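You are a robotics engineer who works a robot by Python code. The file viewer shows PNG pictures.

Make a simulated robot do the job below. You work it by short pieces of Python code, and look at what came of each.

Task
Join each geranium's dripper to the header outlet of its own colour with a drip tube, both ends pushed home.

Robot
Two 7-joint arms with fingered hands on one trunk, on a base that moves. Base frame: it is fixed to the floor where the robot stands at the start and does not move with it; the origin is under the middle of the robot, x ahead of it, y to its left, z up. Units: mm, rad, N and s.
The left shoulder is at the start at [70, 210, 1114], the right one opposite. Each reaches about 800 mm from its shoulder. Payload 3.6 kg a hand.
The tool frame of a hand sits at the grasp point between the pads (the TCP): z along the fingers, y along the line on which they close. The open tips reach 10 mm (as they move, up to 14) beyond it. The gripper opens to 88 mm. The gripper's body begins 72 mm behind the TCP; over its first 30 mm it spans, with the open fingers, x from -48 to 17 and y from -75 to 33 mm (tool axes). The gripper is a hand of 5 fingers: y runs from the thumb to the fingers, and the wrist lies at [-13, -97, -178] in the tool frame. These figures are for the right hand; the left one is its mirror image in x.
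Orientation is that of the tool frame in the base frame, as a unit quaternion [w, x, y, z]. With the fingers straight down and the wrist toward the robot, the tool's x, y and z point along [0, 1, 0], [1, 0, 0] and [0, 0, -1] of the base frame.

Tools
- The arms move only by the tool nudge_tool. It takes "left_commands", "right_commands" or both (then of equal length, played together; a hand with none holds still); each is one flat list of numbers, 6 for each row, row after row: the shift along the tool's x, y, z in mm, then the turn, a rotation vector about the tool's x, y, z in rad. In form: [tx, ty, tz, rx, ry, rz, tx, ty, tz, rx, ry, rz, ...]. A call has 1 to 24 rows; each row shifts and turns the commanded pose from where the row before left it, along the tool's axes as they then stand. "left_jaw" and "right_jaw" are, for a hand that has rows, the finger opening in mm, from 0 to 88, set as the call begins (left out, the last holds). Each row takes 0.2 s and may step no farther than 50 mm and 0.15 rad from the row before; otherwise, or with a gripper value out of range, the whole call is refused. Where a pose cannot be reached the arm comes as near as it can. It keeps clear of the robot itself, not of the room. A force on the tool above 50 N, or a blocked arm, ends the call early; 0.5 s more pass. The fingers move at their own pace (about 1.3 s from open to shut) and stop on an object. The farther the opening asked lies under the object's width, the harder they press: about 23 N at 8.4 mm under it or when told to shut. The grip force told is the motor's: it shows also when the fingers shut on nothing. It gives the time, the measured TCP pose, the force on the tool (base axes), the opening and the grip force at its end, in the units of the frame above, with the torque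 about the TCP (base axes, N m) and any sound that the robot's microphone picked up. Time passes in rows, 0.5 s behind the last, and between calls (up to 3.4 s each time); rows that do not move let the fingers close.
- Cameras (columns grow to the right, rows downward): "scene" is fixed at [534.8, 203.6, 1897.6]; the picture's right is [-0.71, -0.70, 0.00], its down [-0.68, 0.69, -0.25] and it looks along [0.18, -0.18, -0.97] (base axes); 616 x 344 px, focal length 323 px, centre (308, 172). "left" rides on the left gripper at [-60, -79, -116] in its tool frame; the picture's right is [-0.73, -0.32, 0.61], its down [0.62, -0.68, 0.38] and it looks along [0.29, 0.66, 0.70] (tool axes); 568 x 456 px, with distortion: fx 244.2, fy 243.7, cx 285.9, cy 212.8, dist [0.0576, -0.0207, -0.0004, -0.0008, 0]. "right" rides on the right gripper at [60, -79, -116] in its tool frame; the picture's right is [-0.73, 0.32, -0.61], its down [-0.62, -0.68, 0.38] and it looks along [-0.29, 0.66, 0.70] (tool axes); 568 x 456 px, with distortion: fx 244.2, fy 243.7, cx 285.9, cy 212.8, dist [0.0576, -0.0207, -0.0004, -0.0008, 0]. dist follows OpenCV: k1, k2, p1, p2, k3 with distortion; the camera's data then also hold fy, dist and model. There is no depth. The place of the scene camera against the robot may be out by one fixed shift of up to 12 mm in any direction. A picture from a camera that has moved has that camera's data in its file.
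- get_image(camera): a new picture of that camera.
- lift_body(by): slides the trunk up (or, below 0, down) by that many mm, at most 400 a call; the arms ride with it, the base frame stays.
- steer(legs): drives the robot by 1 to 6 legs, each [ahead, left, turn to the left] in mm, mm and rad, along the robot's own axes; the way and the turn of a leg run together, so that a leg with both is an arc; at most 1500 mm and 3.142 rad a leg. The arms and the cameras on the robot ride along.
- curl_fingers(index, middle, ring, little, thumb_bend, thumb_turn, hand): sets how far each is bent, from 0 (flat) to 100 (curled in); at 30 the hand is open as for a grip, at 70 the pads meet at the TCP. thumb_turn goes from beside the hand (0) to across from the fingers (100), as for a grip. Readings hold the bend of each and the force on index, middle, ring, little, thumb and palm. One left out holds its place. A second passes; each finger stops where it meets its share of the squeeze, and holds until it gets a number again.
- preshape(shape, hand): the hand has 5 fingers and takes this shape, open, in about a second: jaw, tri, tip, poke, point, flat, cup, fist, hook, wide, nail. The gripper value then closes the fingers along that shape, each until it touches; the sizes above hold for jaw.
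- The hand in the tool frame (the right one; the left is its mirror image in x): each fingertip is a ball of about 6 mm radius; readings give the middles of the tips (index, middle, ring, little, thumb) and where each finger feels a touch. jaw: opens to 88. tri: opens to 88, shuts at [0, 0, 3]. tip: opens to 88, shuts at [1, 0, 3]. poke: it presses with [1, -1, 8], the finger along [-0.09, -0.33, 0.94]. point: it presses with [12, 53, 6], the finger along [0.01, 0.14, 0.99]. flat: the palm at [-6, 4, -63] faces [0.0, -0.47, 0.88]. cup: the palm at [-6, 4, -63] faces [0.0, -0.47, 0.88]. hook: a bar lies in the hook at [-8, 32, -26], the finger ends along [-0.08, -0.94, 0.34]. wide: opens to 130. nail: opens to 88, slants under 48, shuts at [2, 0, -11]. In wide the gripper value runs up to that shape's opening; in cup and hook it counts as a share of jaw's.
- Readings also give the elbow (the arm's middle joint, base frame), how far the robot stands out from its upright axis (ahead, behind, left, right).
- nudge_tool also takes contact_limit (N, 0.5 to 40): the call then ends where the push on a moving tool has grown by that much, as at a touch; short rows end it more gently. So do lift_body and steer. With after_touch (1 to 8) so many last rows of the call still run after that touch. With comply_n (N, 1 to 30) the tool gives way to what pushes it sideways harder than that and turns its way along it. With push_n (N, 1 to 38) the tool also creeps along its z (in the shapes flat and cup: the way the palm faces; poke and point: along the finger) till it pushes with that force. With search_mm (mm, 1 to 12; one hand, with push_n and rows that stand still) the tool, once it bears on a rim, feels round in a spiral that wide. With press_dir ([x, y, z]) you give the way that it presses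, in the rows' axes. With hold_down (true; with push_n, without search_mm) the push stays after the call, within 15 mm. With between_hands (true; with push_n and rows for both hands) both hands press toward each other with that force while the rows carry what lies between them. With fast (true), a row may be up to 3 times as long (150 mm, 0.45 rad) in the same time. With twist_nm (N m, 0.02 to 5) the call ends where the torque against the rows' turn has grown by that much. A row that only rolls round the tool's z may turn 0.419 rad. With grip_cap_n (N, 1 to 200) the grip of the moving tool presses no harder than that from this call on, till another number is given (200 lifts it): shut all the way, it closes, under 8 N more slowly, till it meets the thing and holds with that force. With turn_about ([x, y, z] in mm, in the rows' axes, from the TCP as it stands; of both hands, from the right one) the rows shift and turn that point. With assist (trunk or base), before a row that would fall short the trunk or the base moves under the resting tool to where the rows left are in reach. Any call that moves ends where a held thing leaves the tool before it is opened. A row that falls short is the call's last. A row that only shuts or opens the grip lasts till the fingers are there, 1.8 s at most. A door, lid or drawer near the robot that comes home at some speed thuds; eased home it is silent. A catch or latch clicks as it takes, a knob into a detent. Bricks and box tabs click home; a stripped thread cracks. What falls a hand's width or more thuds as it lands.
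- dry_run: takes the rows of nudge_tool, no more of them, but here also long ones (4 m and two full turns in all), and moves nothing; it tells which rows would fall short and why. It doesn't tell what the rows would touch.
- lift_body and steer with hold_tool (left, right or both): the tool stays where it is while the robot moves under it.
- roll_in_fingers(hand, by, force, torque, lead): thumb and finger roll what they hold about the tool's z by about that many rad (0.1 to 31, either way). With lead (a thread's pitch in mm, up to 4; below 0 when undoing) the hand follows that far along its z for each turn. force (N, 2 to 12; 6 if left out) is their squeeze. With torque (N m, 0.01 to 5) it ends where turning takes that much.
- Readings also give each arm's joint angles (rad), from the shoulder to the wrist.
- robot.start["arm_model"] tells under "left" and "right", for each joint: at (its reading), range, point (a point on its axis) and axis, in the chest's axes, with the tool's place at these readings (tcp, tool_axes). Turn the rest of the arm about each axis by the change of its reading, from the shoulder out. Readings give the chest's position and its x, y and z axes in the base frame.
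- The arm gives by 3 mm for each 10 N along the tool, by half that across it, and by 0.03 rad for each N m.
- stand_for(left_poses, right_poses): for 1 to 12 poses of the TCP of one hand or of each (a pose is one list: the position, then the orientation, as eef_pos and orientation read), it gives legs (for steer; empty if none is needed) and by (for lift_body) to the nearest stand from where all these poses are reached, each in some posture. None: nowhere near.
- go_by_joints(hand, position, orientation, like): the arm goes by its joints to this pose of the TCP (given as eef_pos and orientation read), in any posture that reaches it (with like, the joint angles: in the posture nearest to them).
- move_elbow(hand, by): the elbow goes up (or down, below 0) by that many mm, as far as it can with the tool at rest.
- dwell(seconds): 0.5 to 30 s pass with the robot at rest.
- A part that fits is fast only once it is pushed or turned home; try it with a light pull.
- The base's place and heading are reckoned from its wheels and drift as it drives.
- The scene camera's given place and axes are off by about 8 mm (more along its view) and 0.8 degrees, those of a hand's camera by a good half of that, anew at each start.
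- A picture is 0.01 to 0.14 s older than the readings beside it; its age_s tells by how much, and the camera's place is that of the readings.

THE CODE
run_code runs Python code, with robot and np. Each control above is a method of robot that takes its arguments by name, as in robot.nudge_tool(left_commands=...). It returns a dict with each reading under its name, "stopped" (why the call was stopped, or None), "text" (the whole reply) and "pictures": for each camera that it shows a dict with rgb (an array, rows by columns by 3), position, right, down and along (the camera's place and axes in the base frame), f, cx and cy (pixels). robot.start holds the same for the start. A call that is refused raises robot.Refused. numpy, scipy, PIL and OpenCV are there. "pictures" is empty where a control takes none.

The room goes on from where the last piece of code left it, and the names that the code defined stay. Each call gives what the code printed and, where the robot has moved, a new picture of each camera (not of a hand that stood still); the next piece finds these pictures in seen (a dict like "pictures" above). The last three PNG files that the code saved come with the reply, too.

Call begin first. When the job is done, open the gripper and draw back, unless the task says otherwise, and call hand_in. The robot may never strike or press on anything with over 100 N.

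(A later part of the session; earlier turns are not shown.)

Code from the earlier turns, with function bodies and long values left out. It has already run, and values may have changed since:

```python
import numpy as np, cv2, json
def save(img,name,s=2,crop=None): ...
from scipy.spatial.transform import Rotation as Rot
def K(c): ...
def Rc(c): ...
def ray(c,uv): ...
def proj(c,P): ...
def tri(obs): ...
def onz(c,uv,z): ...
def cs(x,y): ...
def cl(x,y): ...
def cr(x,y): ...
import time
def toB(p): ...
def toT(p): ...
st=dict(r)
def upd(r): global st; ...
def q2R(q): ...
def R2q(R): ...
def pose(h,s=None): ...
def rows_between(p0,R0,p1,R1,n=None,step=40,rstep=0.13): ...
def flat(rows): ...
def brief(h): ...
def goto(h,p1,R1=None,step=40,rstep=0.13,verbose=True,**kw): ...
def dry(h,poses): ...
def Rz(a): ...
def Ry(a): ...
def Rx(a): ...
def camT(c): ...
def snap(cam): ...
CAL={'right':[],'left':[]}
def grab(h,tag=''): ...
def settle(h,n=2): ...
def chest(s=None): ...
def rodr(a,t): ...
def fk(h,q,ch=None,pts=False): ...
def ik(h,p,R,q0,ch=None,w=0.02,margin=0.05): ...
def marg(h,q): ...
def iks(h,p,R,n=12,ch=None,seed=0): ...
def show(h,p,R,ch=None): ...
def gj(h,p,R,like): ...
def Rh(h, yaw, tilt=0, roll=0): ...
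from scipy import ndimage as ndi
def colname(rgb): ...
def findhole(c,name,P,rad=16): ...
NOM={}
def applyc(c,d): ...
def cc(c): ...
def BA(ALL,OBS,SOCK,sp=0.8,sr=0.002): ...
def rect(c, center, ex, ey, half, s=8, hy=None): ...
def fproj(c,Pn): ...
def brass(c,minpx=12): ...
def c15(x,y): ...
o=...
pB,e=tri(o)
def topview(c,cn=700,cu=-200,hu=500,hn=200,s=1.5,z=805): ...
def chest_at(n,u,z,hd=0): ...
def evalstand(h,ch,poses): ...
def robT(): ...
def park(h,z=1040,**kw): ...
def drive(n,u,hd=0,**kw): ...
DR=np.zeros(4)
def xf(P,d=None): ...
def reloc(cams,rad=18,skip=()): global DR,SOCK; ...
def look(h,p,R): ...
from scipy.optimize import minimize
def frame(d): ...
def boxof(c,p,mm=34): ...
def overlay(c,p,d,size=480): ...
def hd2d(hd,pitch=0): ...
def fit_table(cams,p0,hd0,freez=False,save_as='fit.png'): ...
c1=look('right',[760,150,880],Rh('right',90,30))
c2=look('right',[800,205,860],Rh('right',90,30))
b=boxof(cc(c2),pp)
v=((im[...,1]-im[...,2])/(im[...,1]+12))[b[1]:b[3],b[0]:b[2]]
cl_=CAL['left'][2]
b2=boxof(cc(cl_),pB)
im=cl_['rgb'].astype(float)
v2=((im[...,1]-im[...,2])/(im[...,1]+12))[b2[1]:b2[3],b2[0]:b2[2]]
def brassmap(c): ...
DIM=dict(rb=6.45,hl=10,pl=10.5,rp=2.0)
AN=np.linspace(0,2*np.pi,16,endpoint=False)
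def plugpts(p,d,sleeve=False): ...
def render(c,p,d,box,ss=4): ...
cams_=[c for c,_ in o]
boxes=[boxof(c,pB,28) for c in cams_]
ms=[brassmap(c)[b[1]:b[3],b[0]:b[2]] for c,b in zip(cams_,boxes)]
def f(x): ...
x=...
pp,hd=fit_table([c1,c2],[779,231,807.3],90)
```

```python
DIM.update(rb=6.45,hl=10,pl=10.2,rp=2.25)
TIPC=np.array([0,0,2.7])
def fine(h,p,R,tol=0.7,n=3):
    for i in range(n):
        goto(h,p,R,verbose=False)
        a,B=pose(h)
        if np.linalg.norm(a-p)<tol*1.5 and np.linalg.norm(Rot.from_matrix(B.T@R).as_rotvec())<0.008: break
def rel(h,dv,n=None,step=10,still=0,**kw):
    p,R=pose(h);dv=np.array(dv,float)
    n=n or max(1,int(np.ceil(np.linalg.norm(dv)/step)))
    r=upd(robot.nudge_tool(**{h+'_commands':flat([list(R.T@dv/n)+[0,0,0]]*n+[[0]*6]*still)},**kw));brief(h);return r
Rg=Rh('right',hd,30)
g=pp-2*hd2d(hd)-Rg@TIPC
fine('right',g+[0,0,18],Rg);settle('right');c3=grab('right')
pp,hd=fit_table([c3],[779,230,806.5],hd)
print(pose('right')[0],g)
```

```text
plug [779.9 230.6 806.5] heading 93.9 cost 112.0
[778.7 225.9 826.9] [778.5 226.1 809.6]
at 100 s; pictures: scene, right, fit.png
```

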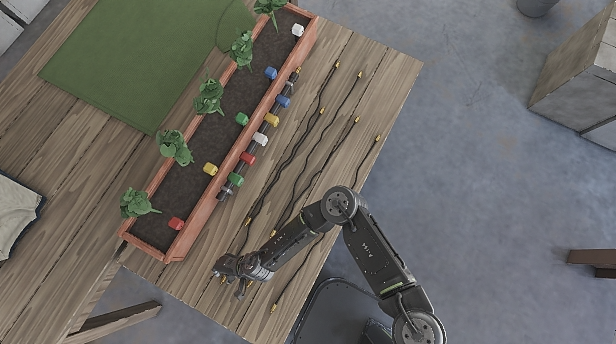

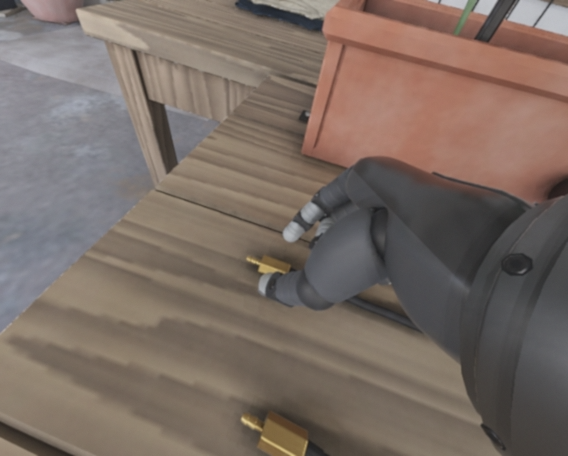

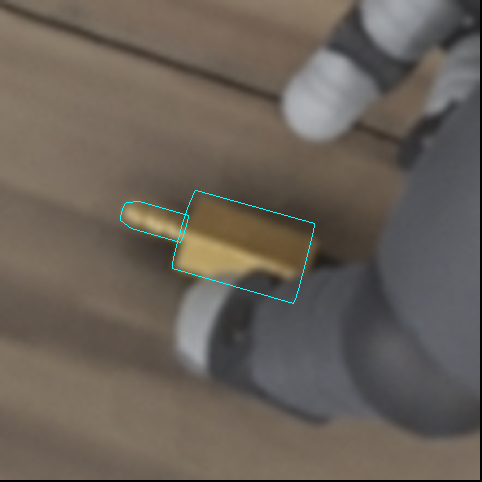

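```python
def tips(h):
    p,R=pose(h);t=np.array(st[h+'_fingertips']);return p+t@R.T
rel('right',[0,0,-11],n=2)
r=rel('right',[0,0,-12],n=12,contact_limit=3)
print(tips('right'));print(r['text'])
```

```text
right t=101 pos [778.7 225.9 816.2] F [-0.3  0.1 -0.8] open 26.3 grip 0.1 stop None
right t=103 pos [778.5 225.  810.9] F [0.3 1.  0.8] open 30.1 grip 0.0 stop stopped in row 9 (right hand): the force on the tool changed by as much as was asked; the commanded pose now lies on the row's line, as far along as the tool got
[[798.8 225.8 809. ]
 [774.5 199.5 840.2]
 [770.9 183.9 839.7]
 [769.4 173.1 840.6]
 [758.2 225.9 808.8]]
time: 103.1
left_eef_pos: [555.6, 693.0, 1041.4]
left_orientation: [0.191, 0.565, 0.802, -0.027]
left_contact_force: [-0.7, 0.2, -0.1]
left_moment: [0.02, 0.01, -0.02]
left_opening: 27.7
left_finger_force: 0.1
left_shape: tip
left_bend: [57.0, 93.0, 95.0, 96.0, 57.0, 100.0]
left_finger forces: [0.0, 0.1, 0.0, 0.0, 0.0, 0.0]
left_fingertips: [[0.3, 19.9, 2.3], [7.7, -3.1, -39.3], [21.5, -5.4, -46.7], [30.6, -7.0, -52.0], [0.0, -20.6, 2.2]]
left_joint angles: [2.044, 1.328, -2.117, 2.295, 0.88, -0.806, 1.449]
left_elbow: [163.8, 865.4, 1224.5]
right_eef_pos: [682.5, 436.8, 810.9]
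right_orientation: [-0.205, 0.592, 0.762, 0.161]
right_contact_force: [0.0, 1.0, 0.8]
right_moment: [0.0, -0.01, 0.01]
right_opening: 30.1
right_finger_force: 0.0
right_shape: tip
right_bend: [57.0, 93.0, 95.0, 96.0, 55.0, 100.0]
right_finger forces: [0.1, 0.0, 0.1, 0.0, 0.2, 0.0]
right_fingertips: [[0.4, 20.3, 2.5], [-7.3, -2.9, -38.2], [-21.2, -5.9, -45.7], [-30.1, -7.0, -51.9], [-0.9, -20.3, 1.9]]
right_joint angles: [1.189, 0.675, -1.826, 1.705, 0.34, -0.597, 1.955]
right_elbow: [552.3, 62.2, 1089.3]
right joints allow a turn about the tool's z of: [2.443, -2.094]
trunk travel left (down, up): [-729.0, 211.0]
robot x, y, heading: [149.5, 336.1, 0.29]
stands out: [579.0, 267.0, 573.0, 451.0]
chest position: [152.6, 338.7, 1193.4]
chest axes: [[0.9584, 0.2855, -0.0027], [-0.2855, 0.9584, -0.0007], [0.0024, 0.0015, 1.0]]
stopped in row 9 (right hand): the force on the tool changed by as much as was asked; the commanded pose now lies on the row's line, as far along as the tool got
at 103 s; pictures: scene, right
```

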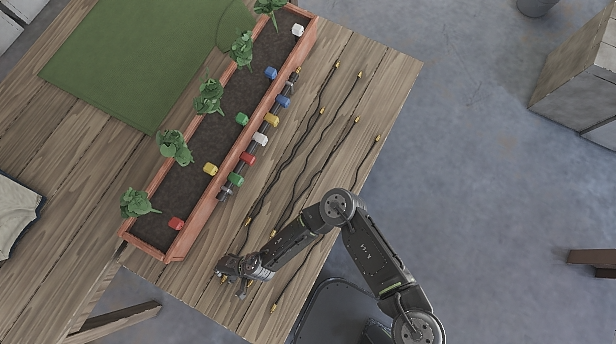

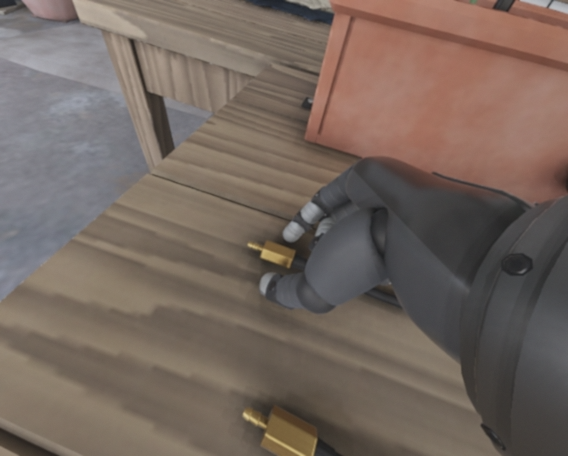

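```python
def grip(h,j,n=1,**kw):
    r=upd(robot.nudge_tool(**{h+'_commands':[0]*(6*n),h+'_jaw':j},**kw));brief(h);print('   tips',st[h+'_fingertips'][0],st[h+'_fingertips'][4],'ff',st[h+'_finger forces']);return r
def zoom(c,mm=40,size=560,P=None):
    c=cc(c);P=c['tp'] if P is None else P;x0,y0,x1,y1=boxof(c,P,mm)
    s=size/max(x1-x0,y1-y0);im=cv2.resize(np.ascontiguousarray(c['rgb'][y0:y1,x0:x1]),None,fx=s,fy=s,interpolation=cv2.INTER_CUBIC)
    out=np.zeros((size+2,size+2,3),np.uint8);out[:im.shape[0],:im.shape[1]]=im;return out
ca=grab('right')
grip('right',0,n=1);settle('right',3);brief('right');cb=grab('right')
rel('right',[0,0,30],step=8,still=2);cd=grab('right');print(st['right_fingertips'],st['right_finger forces'])
save(np.hstack([zoom(c) for c in [ca,cb,cd]]),'a.png',1)
```

```text
right t=104 pos [779.1 225.5 809.8] F [1.3 1.1 1.9] open 6.1 grip 19.0 stop None
   tips [0.3, 8.0, 3.7] [1.6, -14.1, 3.4] ff [2.4, 0.0, 0.0, 0.0, 2.6, 0.0]
right t=105 pos [777.8 225.1 812. ] F [-0.1  0.3  5.4] open 7.2 grip 17.6 stop None
right t=106 pos [779.8 226.7 826.9] F [ 0.1  0.3 -0.1] open 0.2 grip 18.9 stop stopped in row 4 (right hand): the held thing left the tool; the commanded pose is now the measured one
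[[1.0, 4.3, 4.3], [-6.8, -2.9, -40.1], [-21.0, -5.5, -47.7], [-30.3, -6.7, -51.7], [0.0, -6.7, 2.9]] [0.0, 0.0, 0.1, 0.0, 0.0, 0.0]
at 106 s; pictures: scene, right, a.png
```

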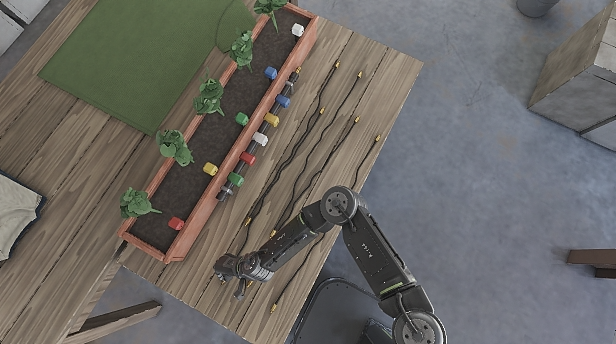

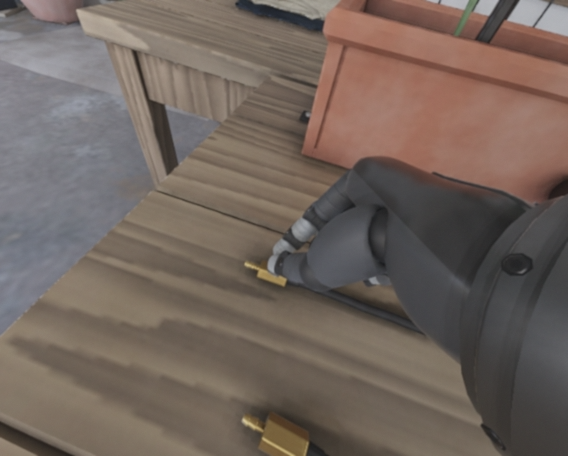

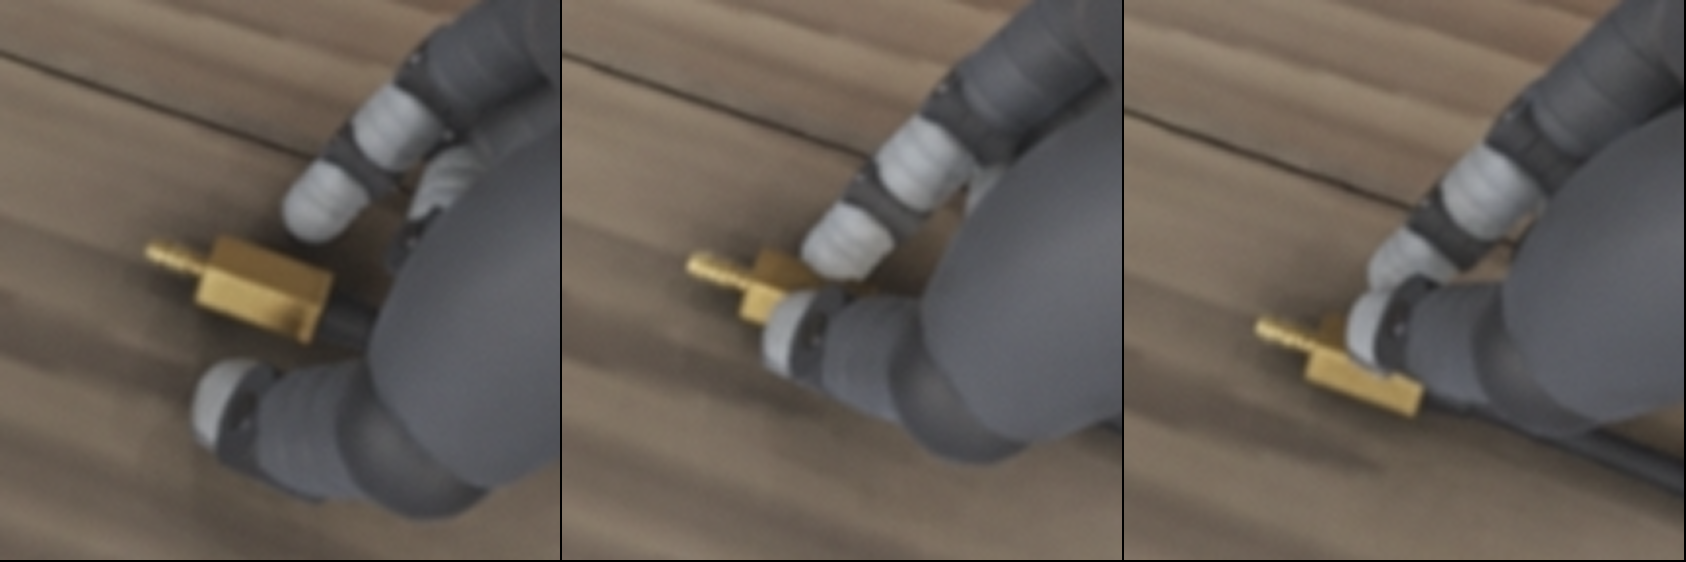

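```python
def spheres(h,p,R,q=None):
    s=1 if h=='right' else -1
    L=[((0,0,-5),22),((-15*s,10,-45),40),((-5*s,-35,-35),25),((-13*s,-40,-100),50),((-13*s,-97,-178),60),((64*s,-88,-125),35),((25*s,-90,-140),30)]
    out=[(p+R@np.array(a,float),r) for a,r in L]
    if q is not None:
        Pp=fk(h,q,None,True)[2]
        out+=[(Pp[3]*t+Pp[5]*(1-t),58) for t in [0.25,0.5,0.75,1]]
    return out
def boxd(p,lo,hi): return np.linalg.norm(np.maximum(0,np.maximum(np.array(lo)-p,p-np.array(hi))))
def envd(p):
    p=p-DR[:3]
    d=[boxd(p,[517,-800,740],[1130,350,801]),boxd(p,[877,-520,800],[930,30,866]),boxd(p,[922,-695,800],[1100,266,925]),boxd(p,[985,-650,900],[1130,220,1130]),boxd(p,[1100,-800,0],[1900,700,801])]
    d+=[boxd(p,[897,u-16,900],[975,u+16,986]) for u in [146,-34,-214,-395,-575]]
    return min(d)
def clear(h,p,R,q=None,skip=0):
    A=spheres(h,p,R,q);oh='left' if h=='right' else 'right'
    B=spheres(oh,*pose(oh),np.array(st[oh+'_joint angles']))
    return min(envd(a)-r for a,r in A[skip:]),min(np.linalg.norm(a-b)-r-s for a,r in A for b,s in B)
def lookposes(h,target,az,el,dist,pix=None):
    pix=pix or ((430,190) if h=='left' else (140,190))
    cp,cR=NOM[h];v=np.array([(pix[0]-285.9)/244,(pix[1]-212.8)/244,1]);v/=np.linalg.norm(v);vt=cR@v
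    w=-hd2d(az,el);cam=np.array(target,float)-w*dist
    R0=Rot.align_vectors([w],[vt])[0].as_matrix()
    for ro in range(0,360,15):
        R=Rot.from_rotvec(w*np.radians(ro)).as_matrix()@R0
        yield cam-R@cp,R
def bestlook(h,target,azs,els,dists,minc=15,verbose=True):
    best=[];q0=np.array(st[h+'_joint angles']);p0,R0=pose(h)
    for az in azs:
      for el in els:
        for dist in dists:
          for pix in ([(430,190),(370,90),(420,330)] if h=='left' else [(140,190),(200,90),(150,330)]):
            for p,R in lookposes(h,target,az,el,dist,pix):
                ang=np.linalg.norm(Rot.from_matrix(R0.T@R).as_rotvec())
                if ang>2.0: continue
                if min(clear(h,p,R))<minc: continue
                q,e,er,_=ik(h,p,R,q0)
                if e>2 or er>0.02: continue
                cl_=clear(h,p,R,q)
                if min(cl_)<minc: continue
                best.append((min(marg(h,q),0.35)+min(min(cl_),50)/200-ang*0.1,p,R,q,cl_,(az,el,dist,pix)))
    best.sort(key=lambda b:-b[0])
    if verbose:
        for b in best[:3]: print('%.2f'%b[0],b[1],np.round(b[3],2).tolist(),np.round(b[4]),b[5])
    return best[0][1:3] if best else None
def pathclear(h,p1,R1,skip=0):
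    p0,R0=pose(h);rv=Rot.from_matrix(R0.T@R1).as_rotvec();q=np.array(st[h+'_joint angles']);out=[]
    for t in np.linspace(0.1,1,10):
        p=p0+(np.array(p1)-p0)*t;R=R0@Rot.from_rotvec(rv*t).as_matrix();q,e,er,_=ik(h,p,R,q)
        out.append(list(clear(h,p,R,q,skip))+[-e])
    return np.min(out,0)
grip('right',28);rel('right',[0,0,10])
t0=time.time();bl=bestlook('left',[779,228,808],[90,105],[8,15],[190]);print(time.time()-t0,pathclear('left',*bl))
```

```text
right t=108 pos [778.6 225.9 827.2] F [-0.1 -0.3  0. ] open 26.1 grip 0.1 stop None
   tips [0.2, 19.9, 3.5] [0.1, -20.4, 1.5] ff [0.0, 0.1, 0.0, 0.0, 0.0, 0.0]
right t=108 pos [779.5 227.  837.8] F [ 0.9 -0.6 -0.1] open 25.6 grip 0.0 stop None
0.40 [842.7 312.3 870.1] [0.59, 0.52, -0.94, 1.4, -0.63, 0.32, 0.36] [49. 58.] (105, 8, 190, (370, 90))
0.40 [843.1 303.2 880.5] [0.71, 0.57, -1.09, 1.48, -0.98, 0.2, 0.75] [57. 49.] (105, 15, 190, (370, 90))
0.40 [833.7 292.1 869.3] [0.78, 0.48, -1.11, 1.13, -0.39, 0.67, 0.79] [42. 49.] (105, 15, 190, (430, 190))
4.408253908157349 [48.8 57.8 -0. ]
at 108 s; pictures: scene, right
```

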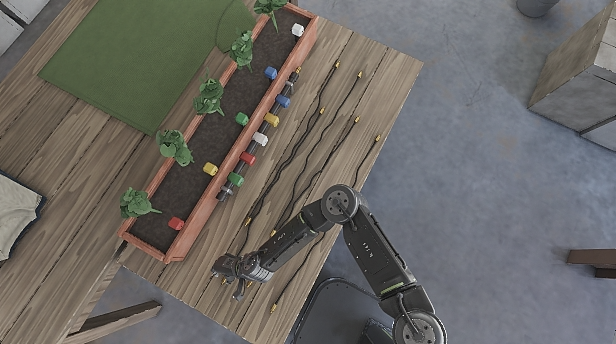

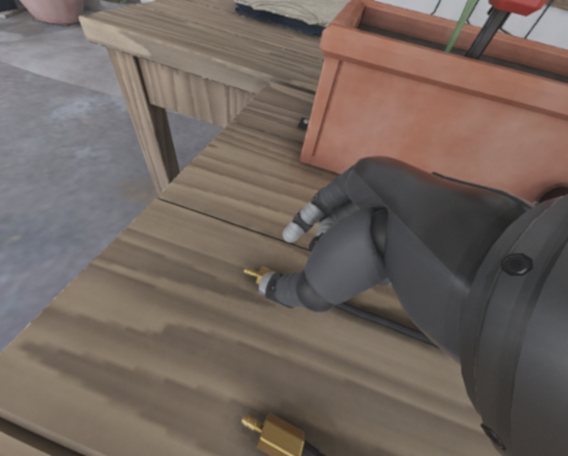

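```python
bl=bestlook('left',[779,228,808],[92],[8],[170]);print(pathclear('left',*bl),dry('left',[bl]))
goto('left',*bl);settle('left');cL=grab('left')
rel('right',[0,-25,15],still=2);cR_=grab('right')
pp,hd=fit_table([cR_,cL],[779,231,806.5],90,freez=True)
rel('right',[0,25,-35],still=2);cL=grab('left')
def sideview(c,P,hd,half=45,s=8):
    d=hd2d(hd);im=rect(cc(c),P,np.cross([0,0,1],d),[0,0,1],half,s=s).copy()
    for z in range(int(P[2]-half)//10*10+10,int(P[2]+half),10):
        y=int((P[2]+half-z)*s);cv2.line(im,(0,y),(12,y),(255,255,0),1);cv2.putText(im,str(z),(14,y+4),0,0.4,(255,255,0),1)
    return im
print(tips('right'))
save(sideview(cL,pp+[0,-3,20],hd),'a.png',1)
```

```text
0.28 [872.  279.9 842.2] [0.86, 0.35, -1.16, 0.92, -0.5, 0.66, 0.56] [23. 44.] (92, 8, 170, (370, 90))
0.12 [840.5 264.  868.8] [0.97, 0.18, -1.33, 0.47, -0.11, 1.25, 0.49] [36. 30.] (92, 8, 170, (430, 190))
[22.6 44.3 -0. ] every row is in reach
left fingertips at the last pose, as now bent (base frame): [[760.0, 498.0, 850.0], [732.0, 533.0, 867.0], [735.0, 543.0, 880.0], [737.0, 549.0, 888.0], [759.0, 534.0, 831.0]]
left t=112 pos [874.3 279.7 840.5] F [ 0.1 -0.1  0.7] open 27.8 grip 0.0 stop None
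   err [ 2.4 -0.3 -1.7] rot 0.002
right t=113 pos [781.2 200.  853.5] F [-0.2  0.5 -0.5] open 25.6 grip 0.1 stop None
plug [775.8 229.2 804.8] heading 91.4 cost 217.2
right t=115 pos [778.8 225.8 818.8] F [-0.5 -0.3  1. ] open 25.6 grip 0.0 stop None
[[798.8 227.  816. ]
 [773.9 199.9 848.1]
 [771.6 183.9 849.5]
 [770.  173.9 848.3]
 [757.6 227.5 816.8]]
at 115 s; pictures: scene, right, left, fit.png, a.png
```

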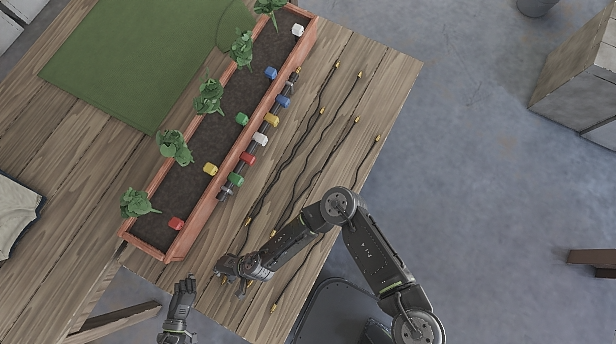

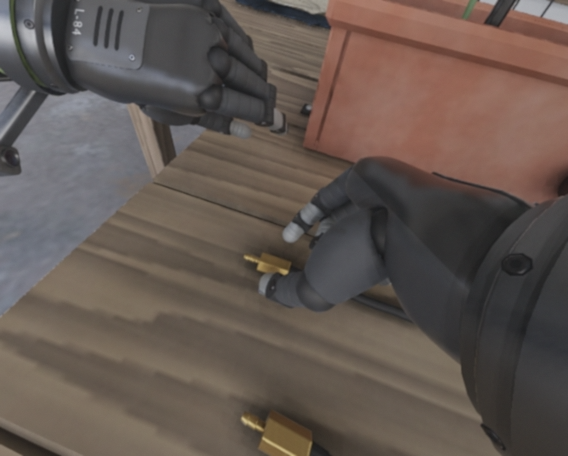

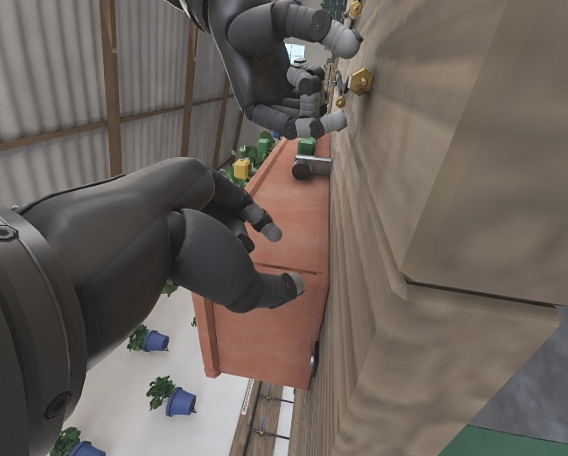

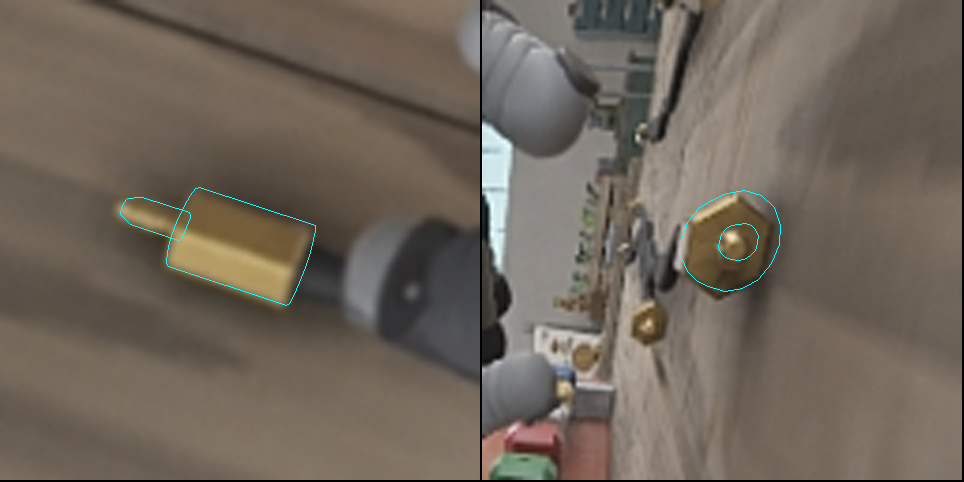

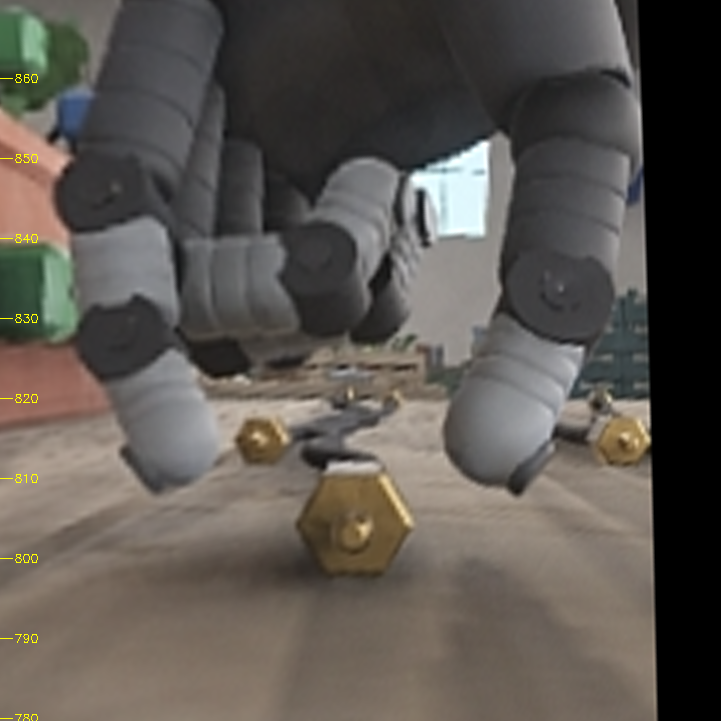

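```python
rel('right',[0,0,25])
upd(robot.preshape(shape='nail',hand='right'));grip('right',24);settle('right')
NAILC=np.array([1.5,0,-11.2])
ims=[]
for tl in [30,0]:
    Rg=Rh('right',hd,tl);g=pp-2*hd2d(hd)-Rg@NAILC
    fine('right',g+[0,0,22],Rg);settle('right');print(tips('right')[[0,4]])
    ims.append(sideview(grab('left'),pp+[0,-3,20],hd))
save(np.hstack(ims),'a.png',1)
```

```text
right t=116 pos [778.1 227.3 841.3] F [-0.4 -0.6  0.2] open 25.6 grip 0.1 stop None
right t=119 pos [778.2 227.  841.1] F [-0.5 -0.4  0.3] open 23.9 grip 0.1 stop None
   tips [1.8, 17.8, -9.4] [0.9, -18.7, -12.5] ff [0.1, 0.0, 0.0, 0.0, 0.0, 0.0]
[[793.1 230.2 824.5]
 [756.7 226.8 826.8]]
[[792.9 227.3 825.4]
 [756.4 225.6 828.5]]
at 125 s; pictures: scene, right, a.png
```

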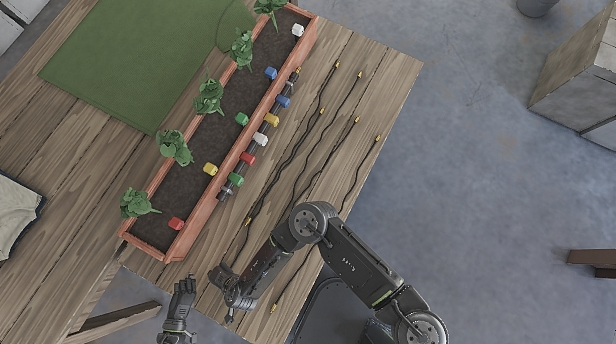

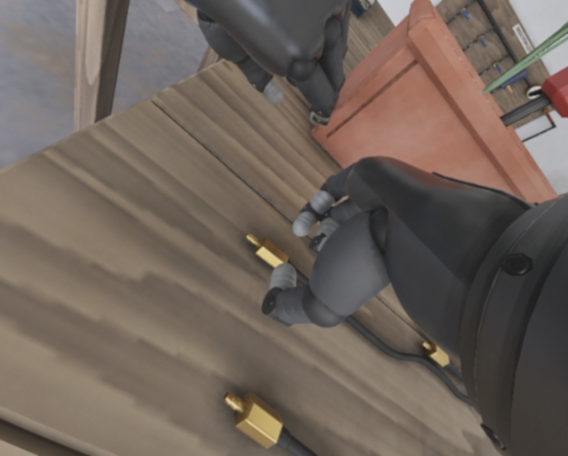

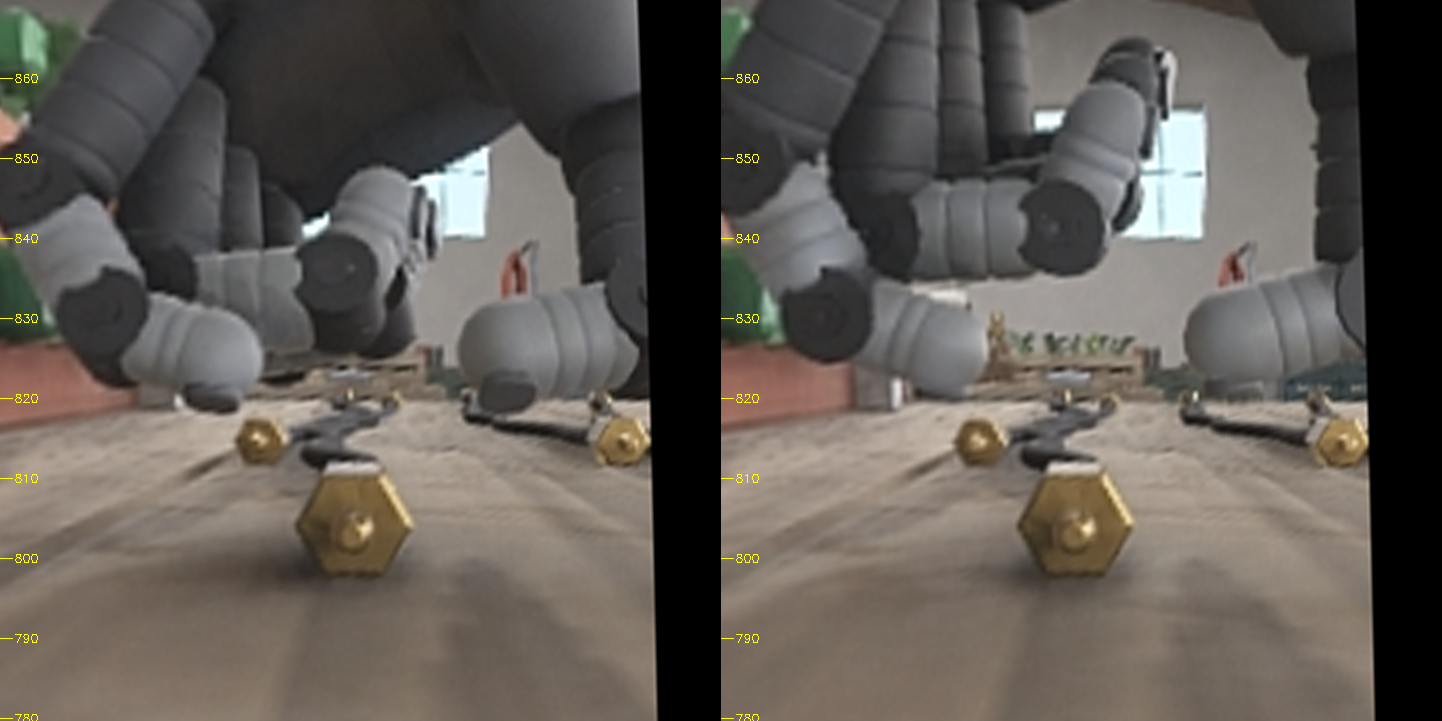

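```python
rel('right',[0.8,0.5,-14],n=3)
upd(robot.nudge_tool(right_commands=[0]*6*6,push_n=3));brief('right');print(tips('right')[[0,4]],st['right_finger forces'])
ims=[sideview(grab('left'),pp+[0,-3,10],hd,35)]
r=upd(robot.nudge_tool(right_commands=[0]*6*10,right_jaw=0,grip_cap_n=5,push_n=3));brief('right');print(tips('right')[[0,4]],st['right_finger forces'])
ims.append(sideview(grab('left'),pp+[0,-3,10],hd,35));ims.append(zoom(grab('right'),size=559))
print([l for l in r['text'].split('\n') if 'touch' in l or 'sound' in l or 'push' in l])
save(np.hstack(ims),'a.png',1)
```

```text
right t=126 pos [775.2 227.2 802.7] F [0.2 0.6 0.8] open 23.9 grip 0.0 stop None
right t=128 pos [776.1 227.8 795.1] F [-0.1  0.6  0.7] open 24.0 grip 0.1 stop None
[[793.8 230.1 804.5]
 [757.4 228.3 807.6]] [1.0, 0.0, 0.0, 0.0, 0.0, 0.2]
right t=131 pos [775.5 227.4 794.8] F [0.9 1.1 2.3] open 8.2 grip 5.0 stop None
[[783.  230.1 805.2]
 [763.8 229.8 806.5]] [6.6, 0.0, 0.0, 0.1, 3.8, 0.0]
['right_touch: [[4.0, 6.4, -8.8], -, -, -, [2.3, -7.9, -10.7]]']
at 131 s; pictures: scene, right, a.png
```

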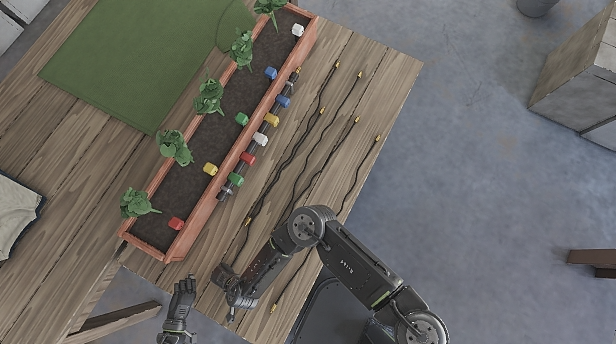

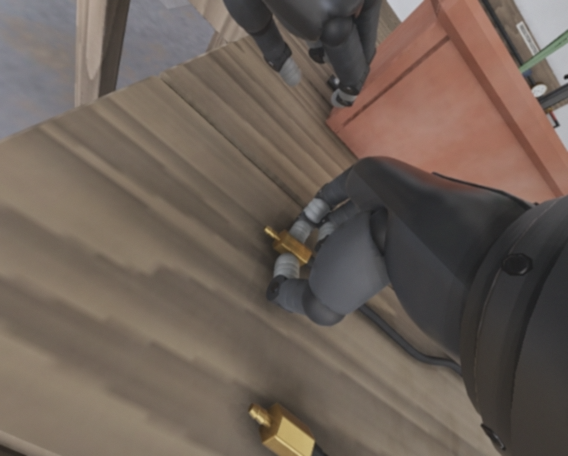

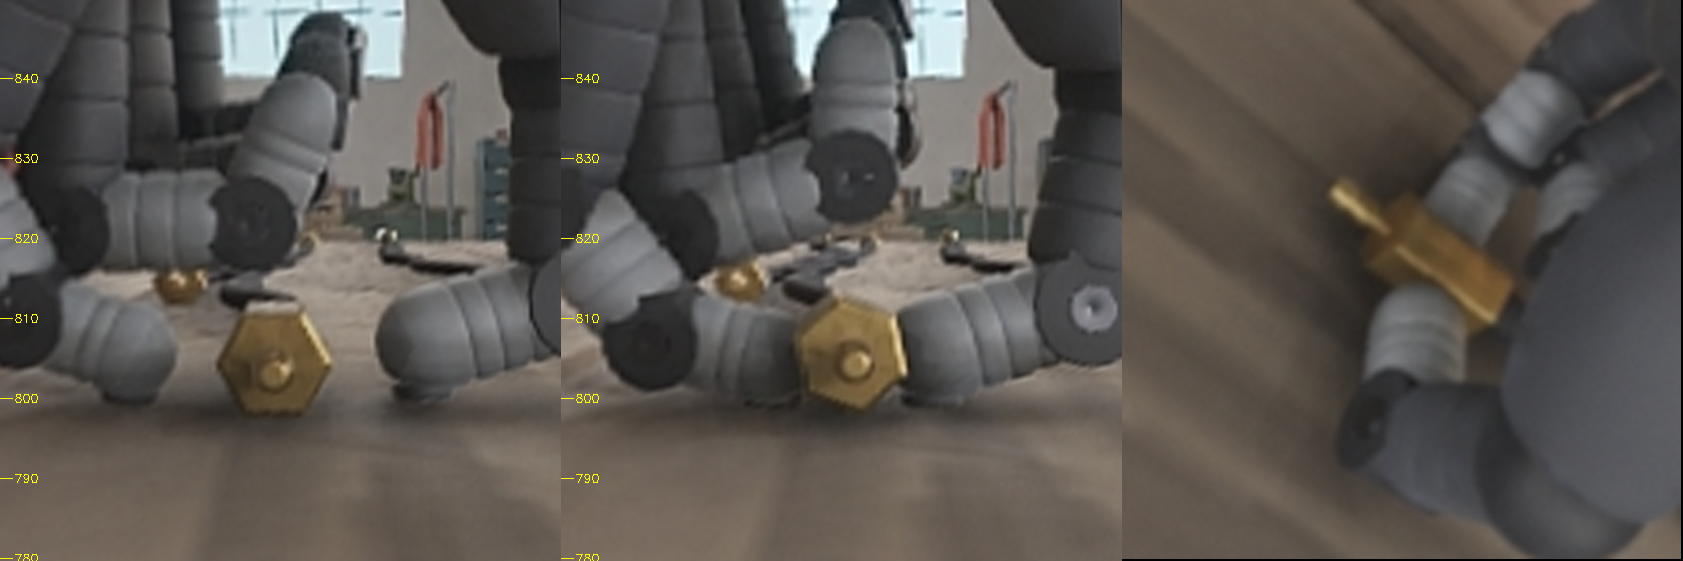

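```python
def hold(h):
    print('   tips',st[h+'_fingertips'][0],st[h+'_fingertips'][4],'ff',st[h+'_finger forces'],[l for l in st['text'].split('\n') if l.startswith(h+'_touch') or 'sound' in l or 'heard' in l])
rel('right',[0,0,24],n=3,still=2);hold('right')
ims=[];im2=[]
for cap in [None,10,20]:
    if cap: grip('right',0,n=6,grip_cap_n=cap);hold('right')
    p_=tips('right')[[0,4]].mean(0)
    ims.append(sideview(grab('left'),p_,hd,30));im2.append(zoom(grab('right'),size=479,P=p_))
save(np.vstack([np.hstack(ims),np.hstack(im2)]),'a.png',1)
```

```text
right t=132 pos [776.1 226.6 817.3] F [-0.4 -1.   0. ] open 6.6 grip 5.1 stop None
   tips [3.3, 7.9, -10.2] [2.7, -11.6, -11.7] ff [4.4, 0.0, 0.0, 0.0, 4.4, 0.0] ['right_touch: [[2.9, 4.8, -10.1], -, -, -, [1.9, -7.7, -11.4]]']
right t=134 pos [775.8 226.9 817.5] F [ 0.4 -0.1 -0.3] open 6.5 grip 10.1 stop None
   tips [4.7, 8.1, -10.4] [1.8, -11.1, -12.1] ff [8.3, 0.0, 0.0, 0.1, 8.4, 0.0]
   tips [4.7, 8.1, -10.4] [1.8, -11.1, -12.1] ff [8.3, 0.0, 0.0, 0.1, 8.4, 0.0] ['right_touch: [[3.5, 4.4, -10.4], -, -, -, [2.3, -6.7, -12.3]]']
right t=136 pos [775.8 226.9 817.5] F [-0.1 -0.1 -0.2] open 6.2 grip 20.2 stop None
   tips [3.1, 7.0, -11.1] [4.1, -11.0, -12.6] ff [17.8, 0.0, 0.0, 0.0, 17.7, 0.0]
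   tips [3.1, 7.0, -11.1] [4.1, -11.0, -12.6] ff [17.8, 0.0, 0.0, 0.0, 17.7, 0.0] ['right_touch: [[3.1, 4.9, -11.2], -, -, -, [2.8, -8.3, -11.8]]']
at 136 s; pictures: scene, right, a.png
```

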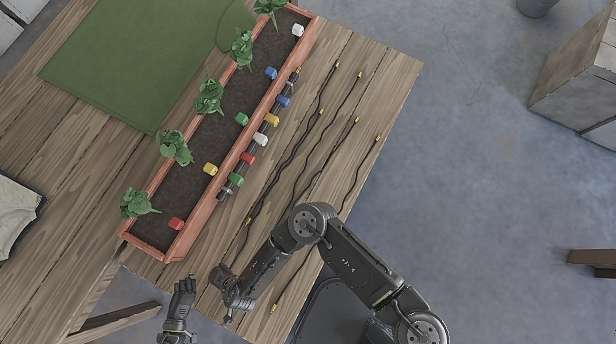

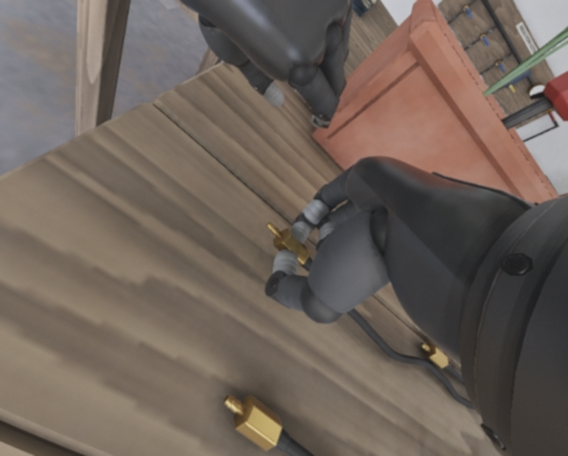

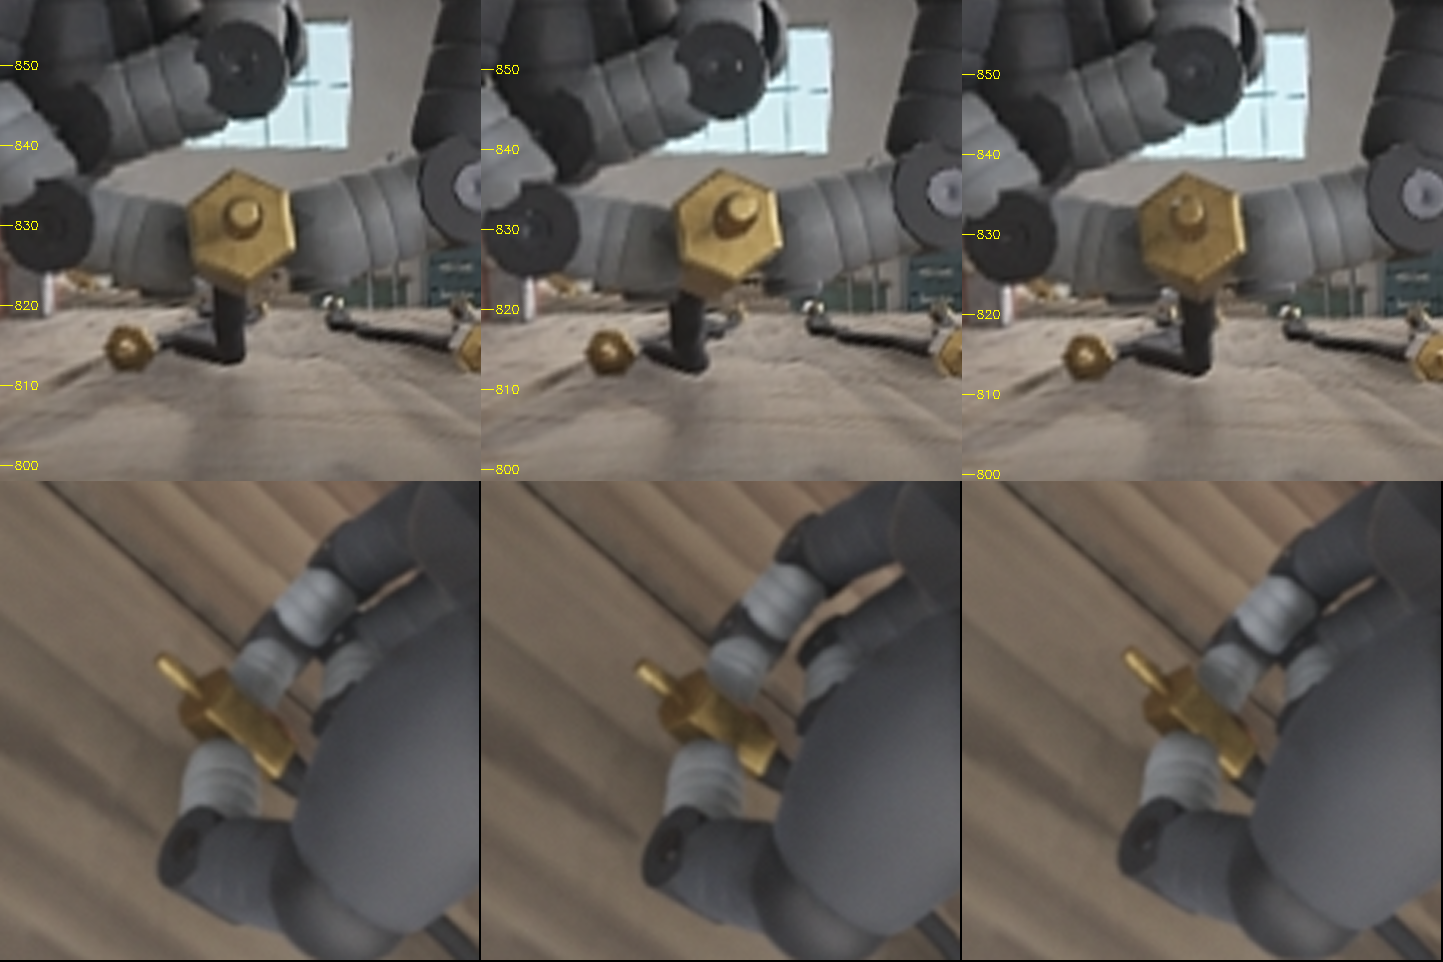

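```python
rel('right',[0,0,-20],n=4)
grip('right',24,n=4);rel('right',[0,0,25],n=2)
c1=look('right',[775,205,845],Rh('right',90,25))
pp,hd=fit_table([c1],[775,229,805.7],90)
def pick(h,pp,hd,tilt=25,back=2.5,side=None,opening=24):
    s=1 if h=='right' else -1
    NC=np.array([2.5*s,-1,-11.2])
    Rg=Rh(h,hd*s,tilt);g=pp-back*hd2d(hd)-Rg@NC
    fine(h,g+[0,0,22],Rg);settle(h)
    p,_=pose(h);rel(h,g+[0,0,7]-p,n=3)
    dn=[float(v) for v in Rg.T@[0,0,-1]]
    upd(robot.nudge_tool(**{h+'_commands':[0]*6*7},push_n=3,press_dir=dn));brief(h);print(tips(h)[[0,4]],pp);hold(h)
    return dn
dn=pick('right',pp,hd)
ims=[sideview(grab('left'),pp+[0,-3,10],hd,35),zoom(grab('right'),size=559,P=pp)]
save(np.hstack(ims),'a.png',1)
```

```text
right t=137 pos [776.5 227.1 797.9] F [-0.2 -0.  -0.7] open 5.3 grip 20.4 stop None
right t=138 pos [776.3 227.3 798. ] F [-0.4  0.8  0. ] open 25.1 grip 0.0 stop None
   tips [2.1, 17.4, -11.0] [2.4, -18.6, -12.5] ff [0.0, 0.0, 0.0, 0.0, 0.0, 0.0]
right t=139 pos [775.9 227.9 821.8] F [ 0.5 -0.5 -0.5] open 25.1 grip 0.1 stop None
plug [776.4 231.2 805.7] heading 90.6 cost 8.9
right t=145 pos [778.5 230.1 800.3] F [0.  0.  0.7] open 25.1 grip 0.2 stop None
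right t=147 pos [778.8 229.2 797.1] F [-0.3 -0.2  4.9] open 24.5 grip 0.0 stop None
[[796.2 226.7 808. ]
 [760.2 225.9 809.4]] [776.4 231.2 805.7]
   tips [2.1, 17.4, -11.0] [2.4, -18.6, -12.5] ff [2.1, 0.0, 0.1, 0.1, 2.4, 0.1] ['right_touch: [[-2.4, 13.9, -6.2], -, -, -, [-1.2, -19.4, -4.8]]']
at 147 s; pictures: scene, right, fit.png, a.png
```

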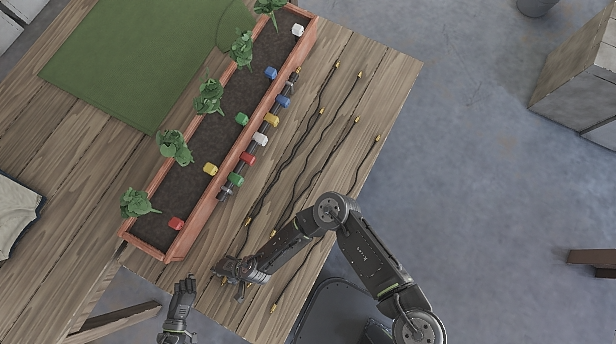

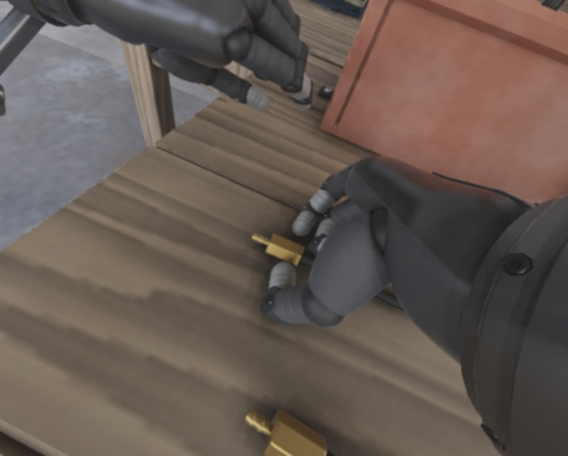

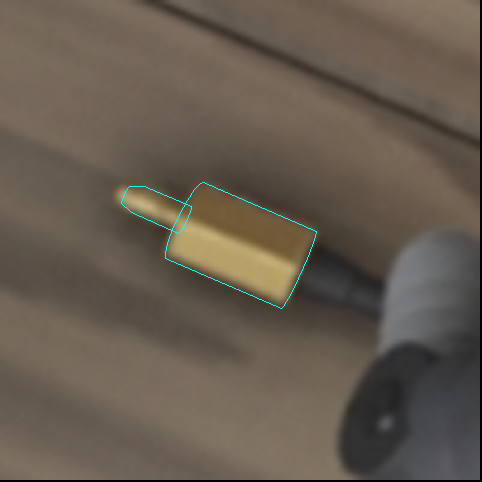

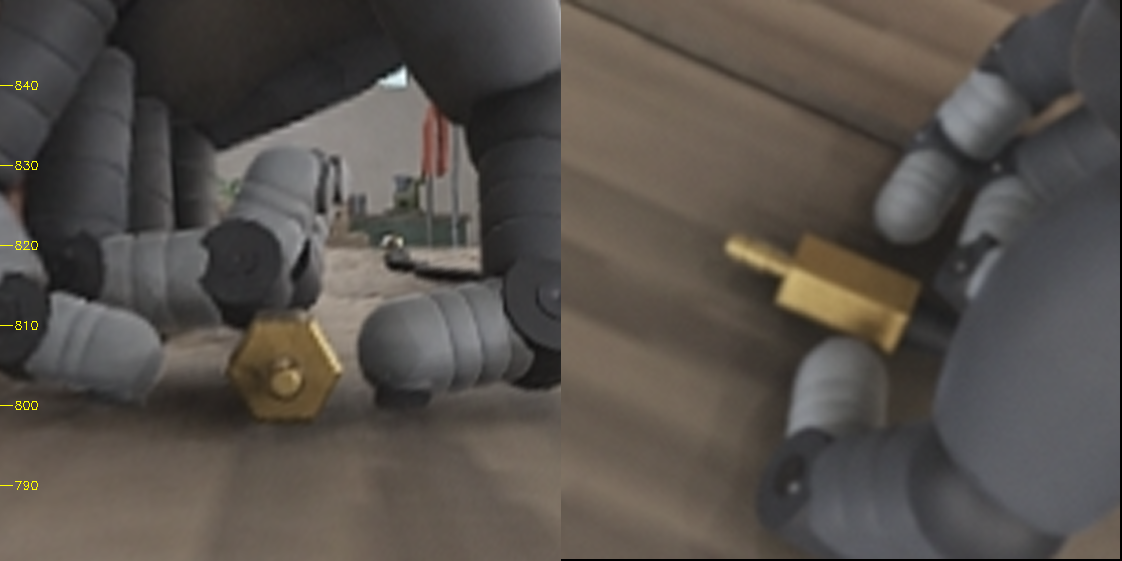

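```python
r=upd(robot.nudge_tool(right_commands=[0]*6*10,right_jaw=0,grip_cap_n=5,push_n=3,press_dir=dn));brief('right');hold('right')
def views(h='right',o='left'):
    p_=tips(h)[[0,4]].mean(0)
    return np.vstack([sideview(grab(o),p_,hd,30),zoom(grab(h),size=479,P=p_)])
ims=[views()]
rel('right',[0,0,4],n=1,still=1);hold('right');ims.append(views())
grip('right',0,n=4,grip_cap_n=12);hold('right');ims.append(views())
save(np.hstack(ims),'a.png',1)
```

```text
right t=149 pos [778.2 229.2 795.9] F [-0.  -0.8  3.6] open 9.4 grip 4.6 stop None
   tips [3.0, 9.3, -11.1] [3.0, -12.6, -12.3] ff [4.4, 0.1, 0.0, 0.0, 5.8, 0.0] ['right_touch: [[3.2, 5.1, -11.0], -, -, -, [1.1, -8.4, -9.9]]']
right t=150 pos [778.  227.8 799.3] F [-0.1  0.2 -0.8] open 8.5 grip 2.6 stop None
   tips [2.8, 8.2, -11.0] [2.0, -13.2, -12.2] ff [2.6, 0.0, 0.1, 0.0, 2.5, 0.1] ['right_touch: [[3.3, 4.6, -11.0], -, -, -, [1.6, -7.8, -9.8]]']
right t=151 pos [778.1 227.9 799.4] F [-0.5 -0.3  0.9] open 7.3 grip 5.1 stop None
   tips [2.8, 8.2, -11.0] [3.2, -13.2, -11.8] ff [4.6, 0.0, 0.0, 0.0, 4.7, 0.1]
   tips [2.8, 8.2, -11.0] [3.2, -13.2, -11.8] ff [4.6, 0.0, 0.0, 0.0, 4.7, 0.1] ['right_touch: [[2.3, 4.4, -10.2], -, -, -, [2.9, -8.4, -9.7]]']
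at 151 s; pictures: scene, right, a.png
```

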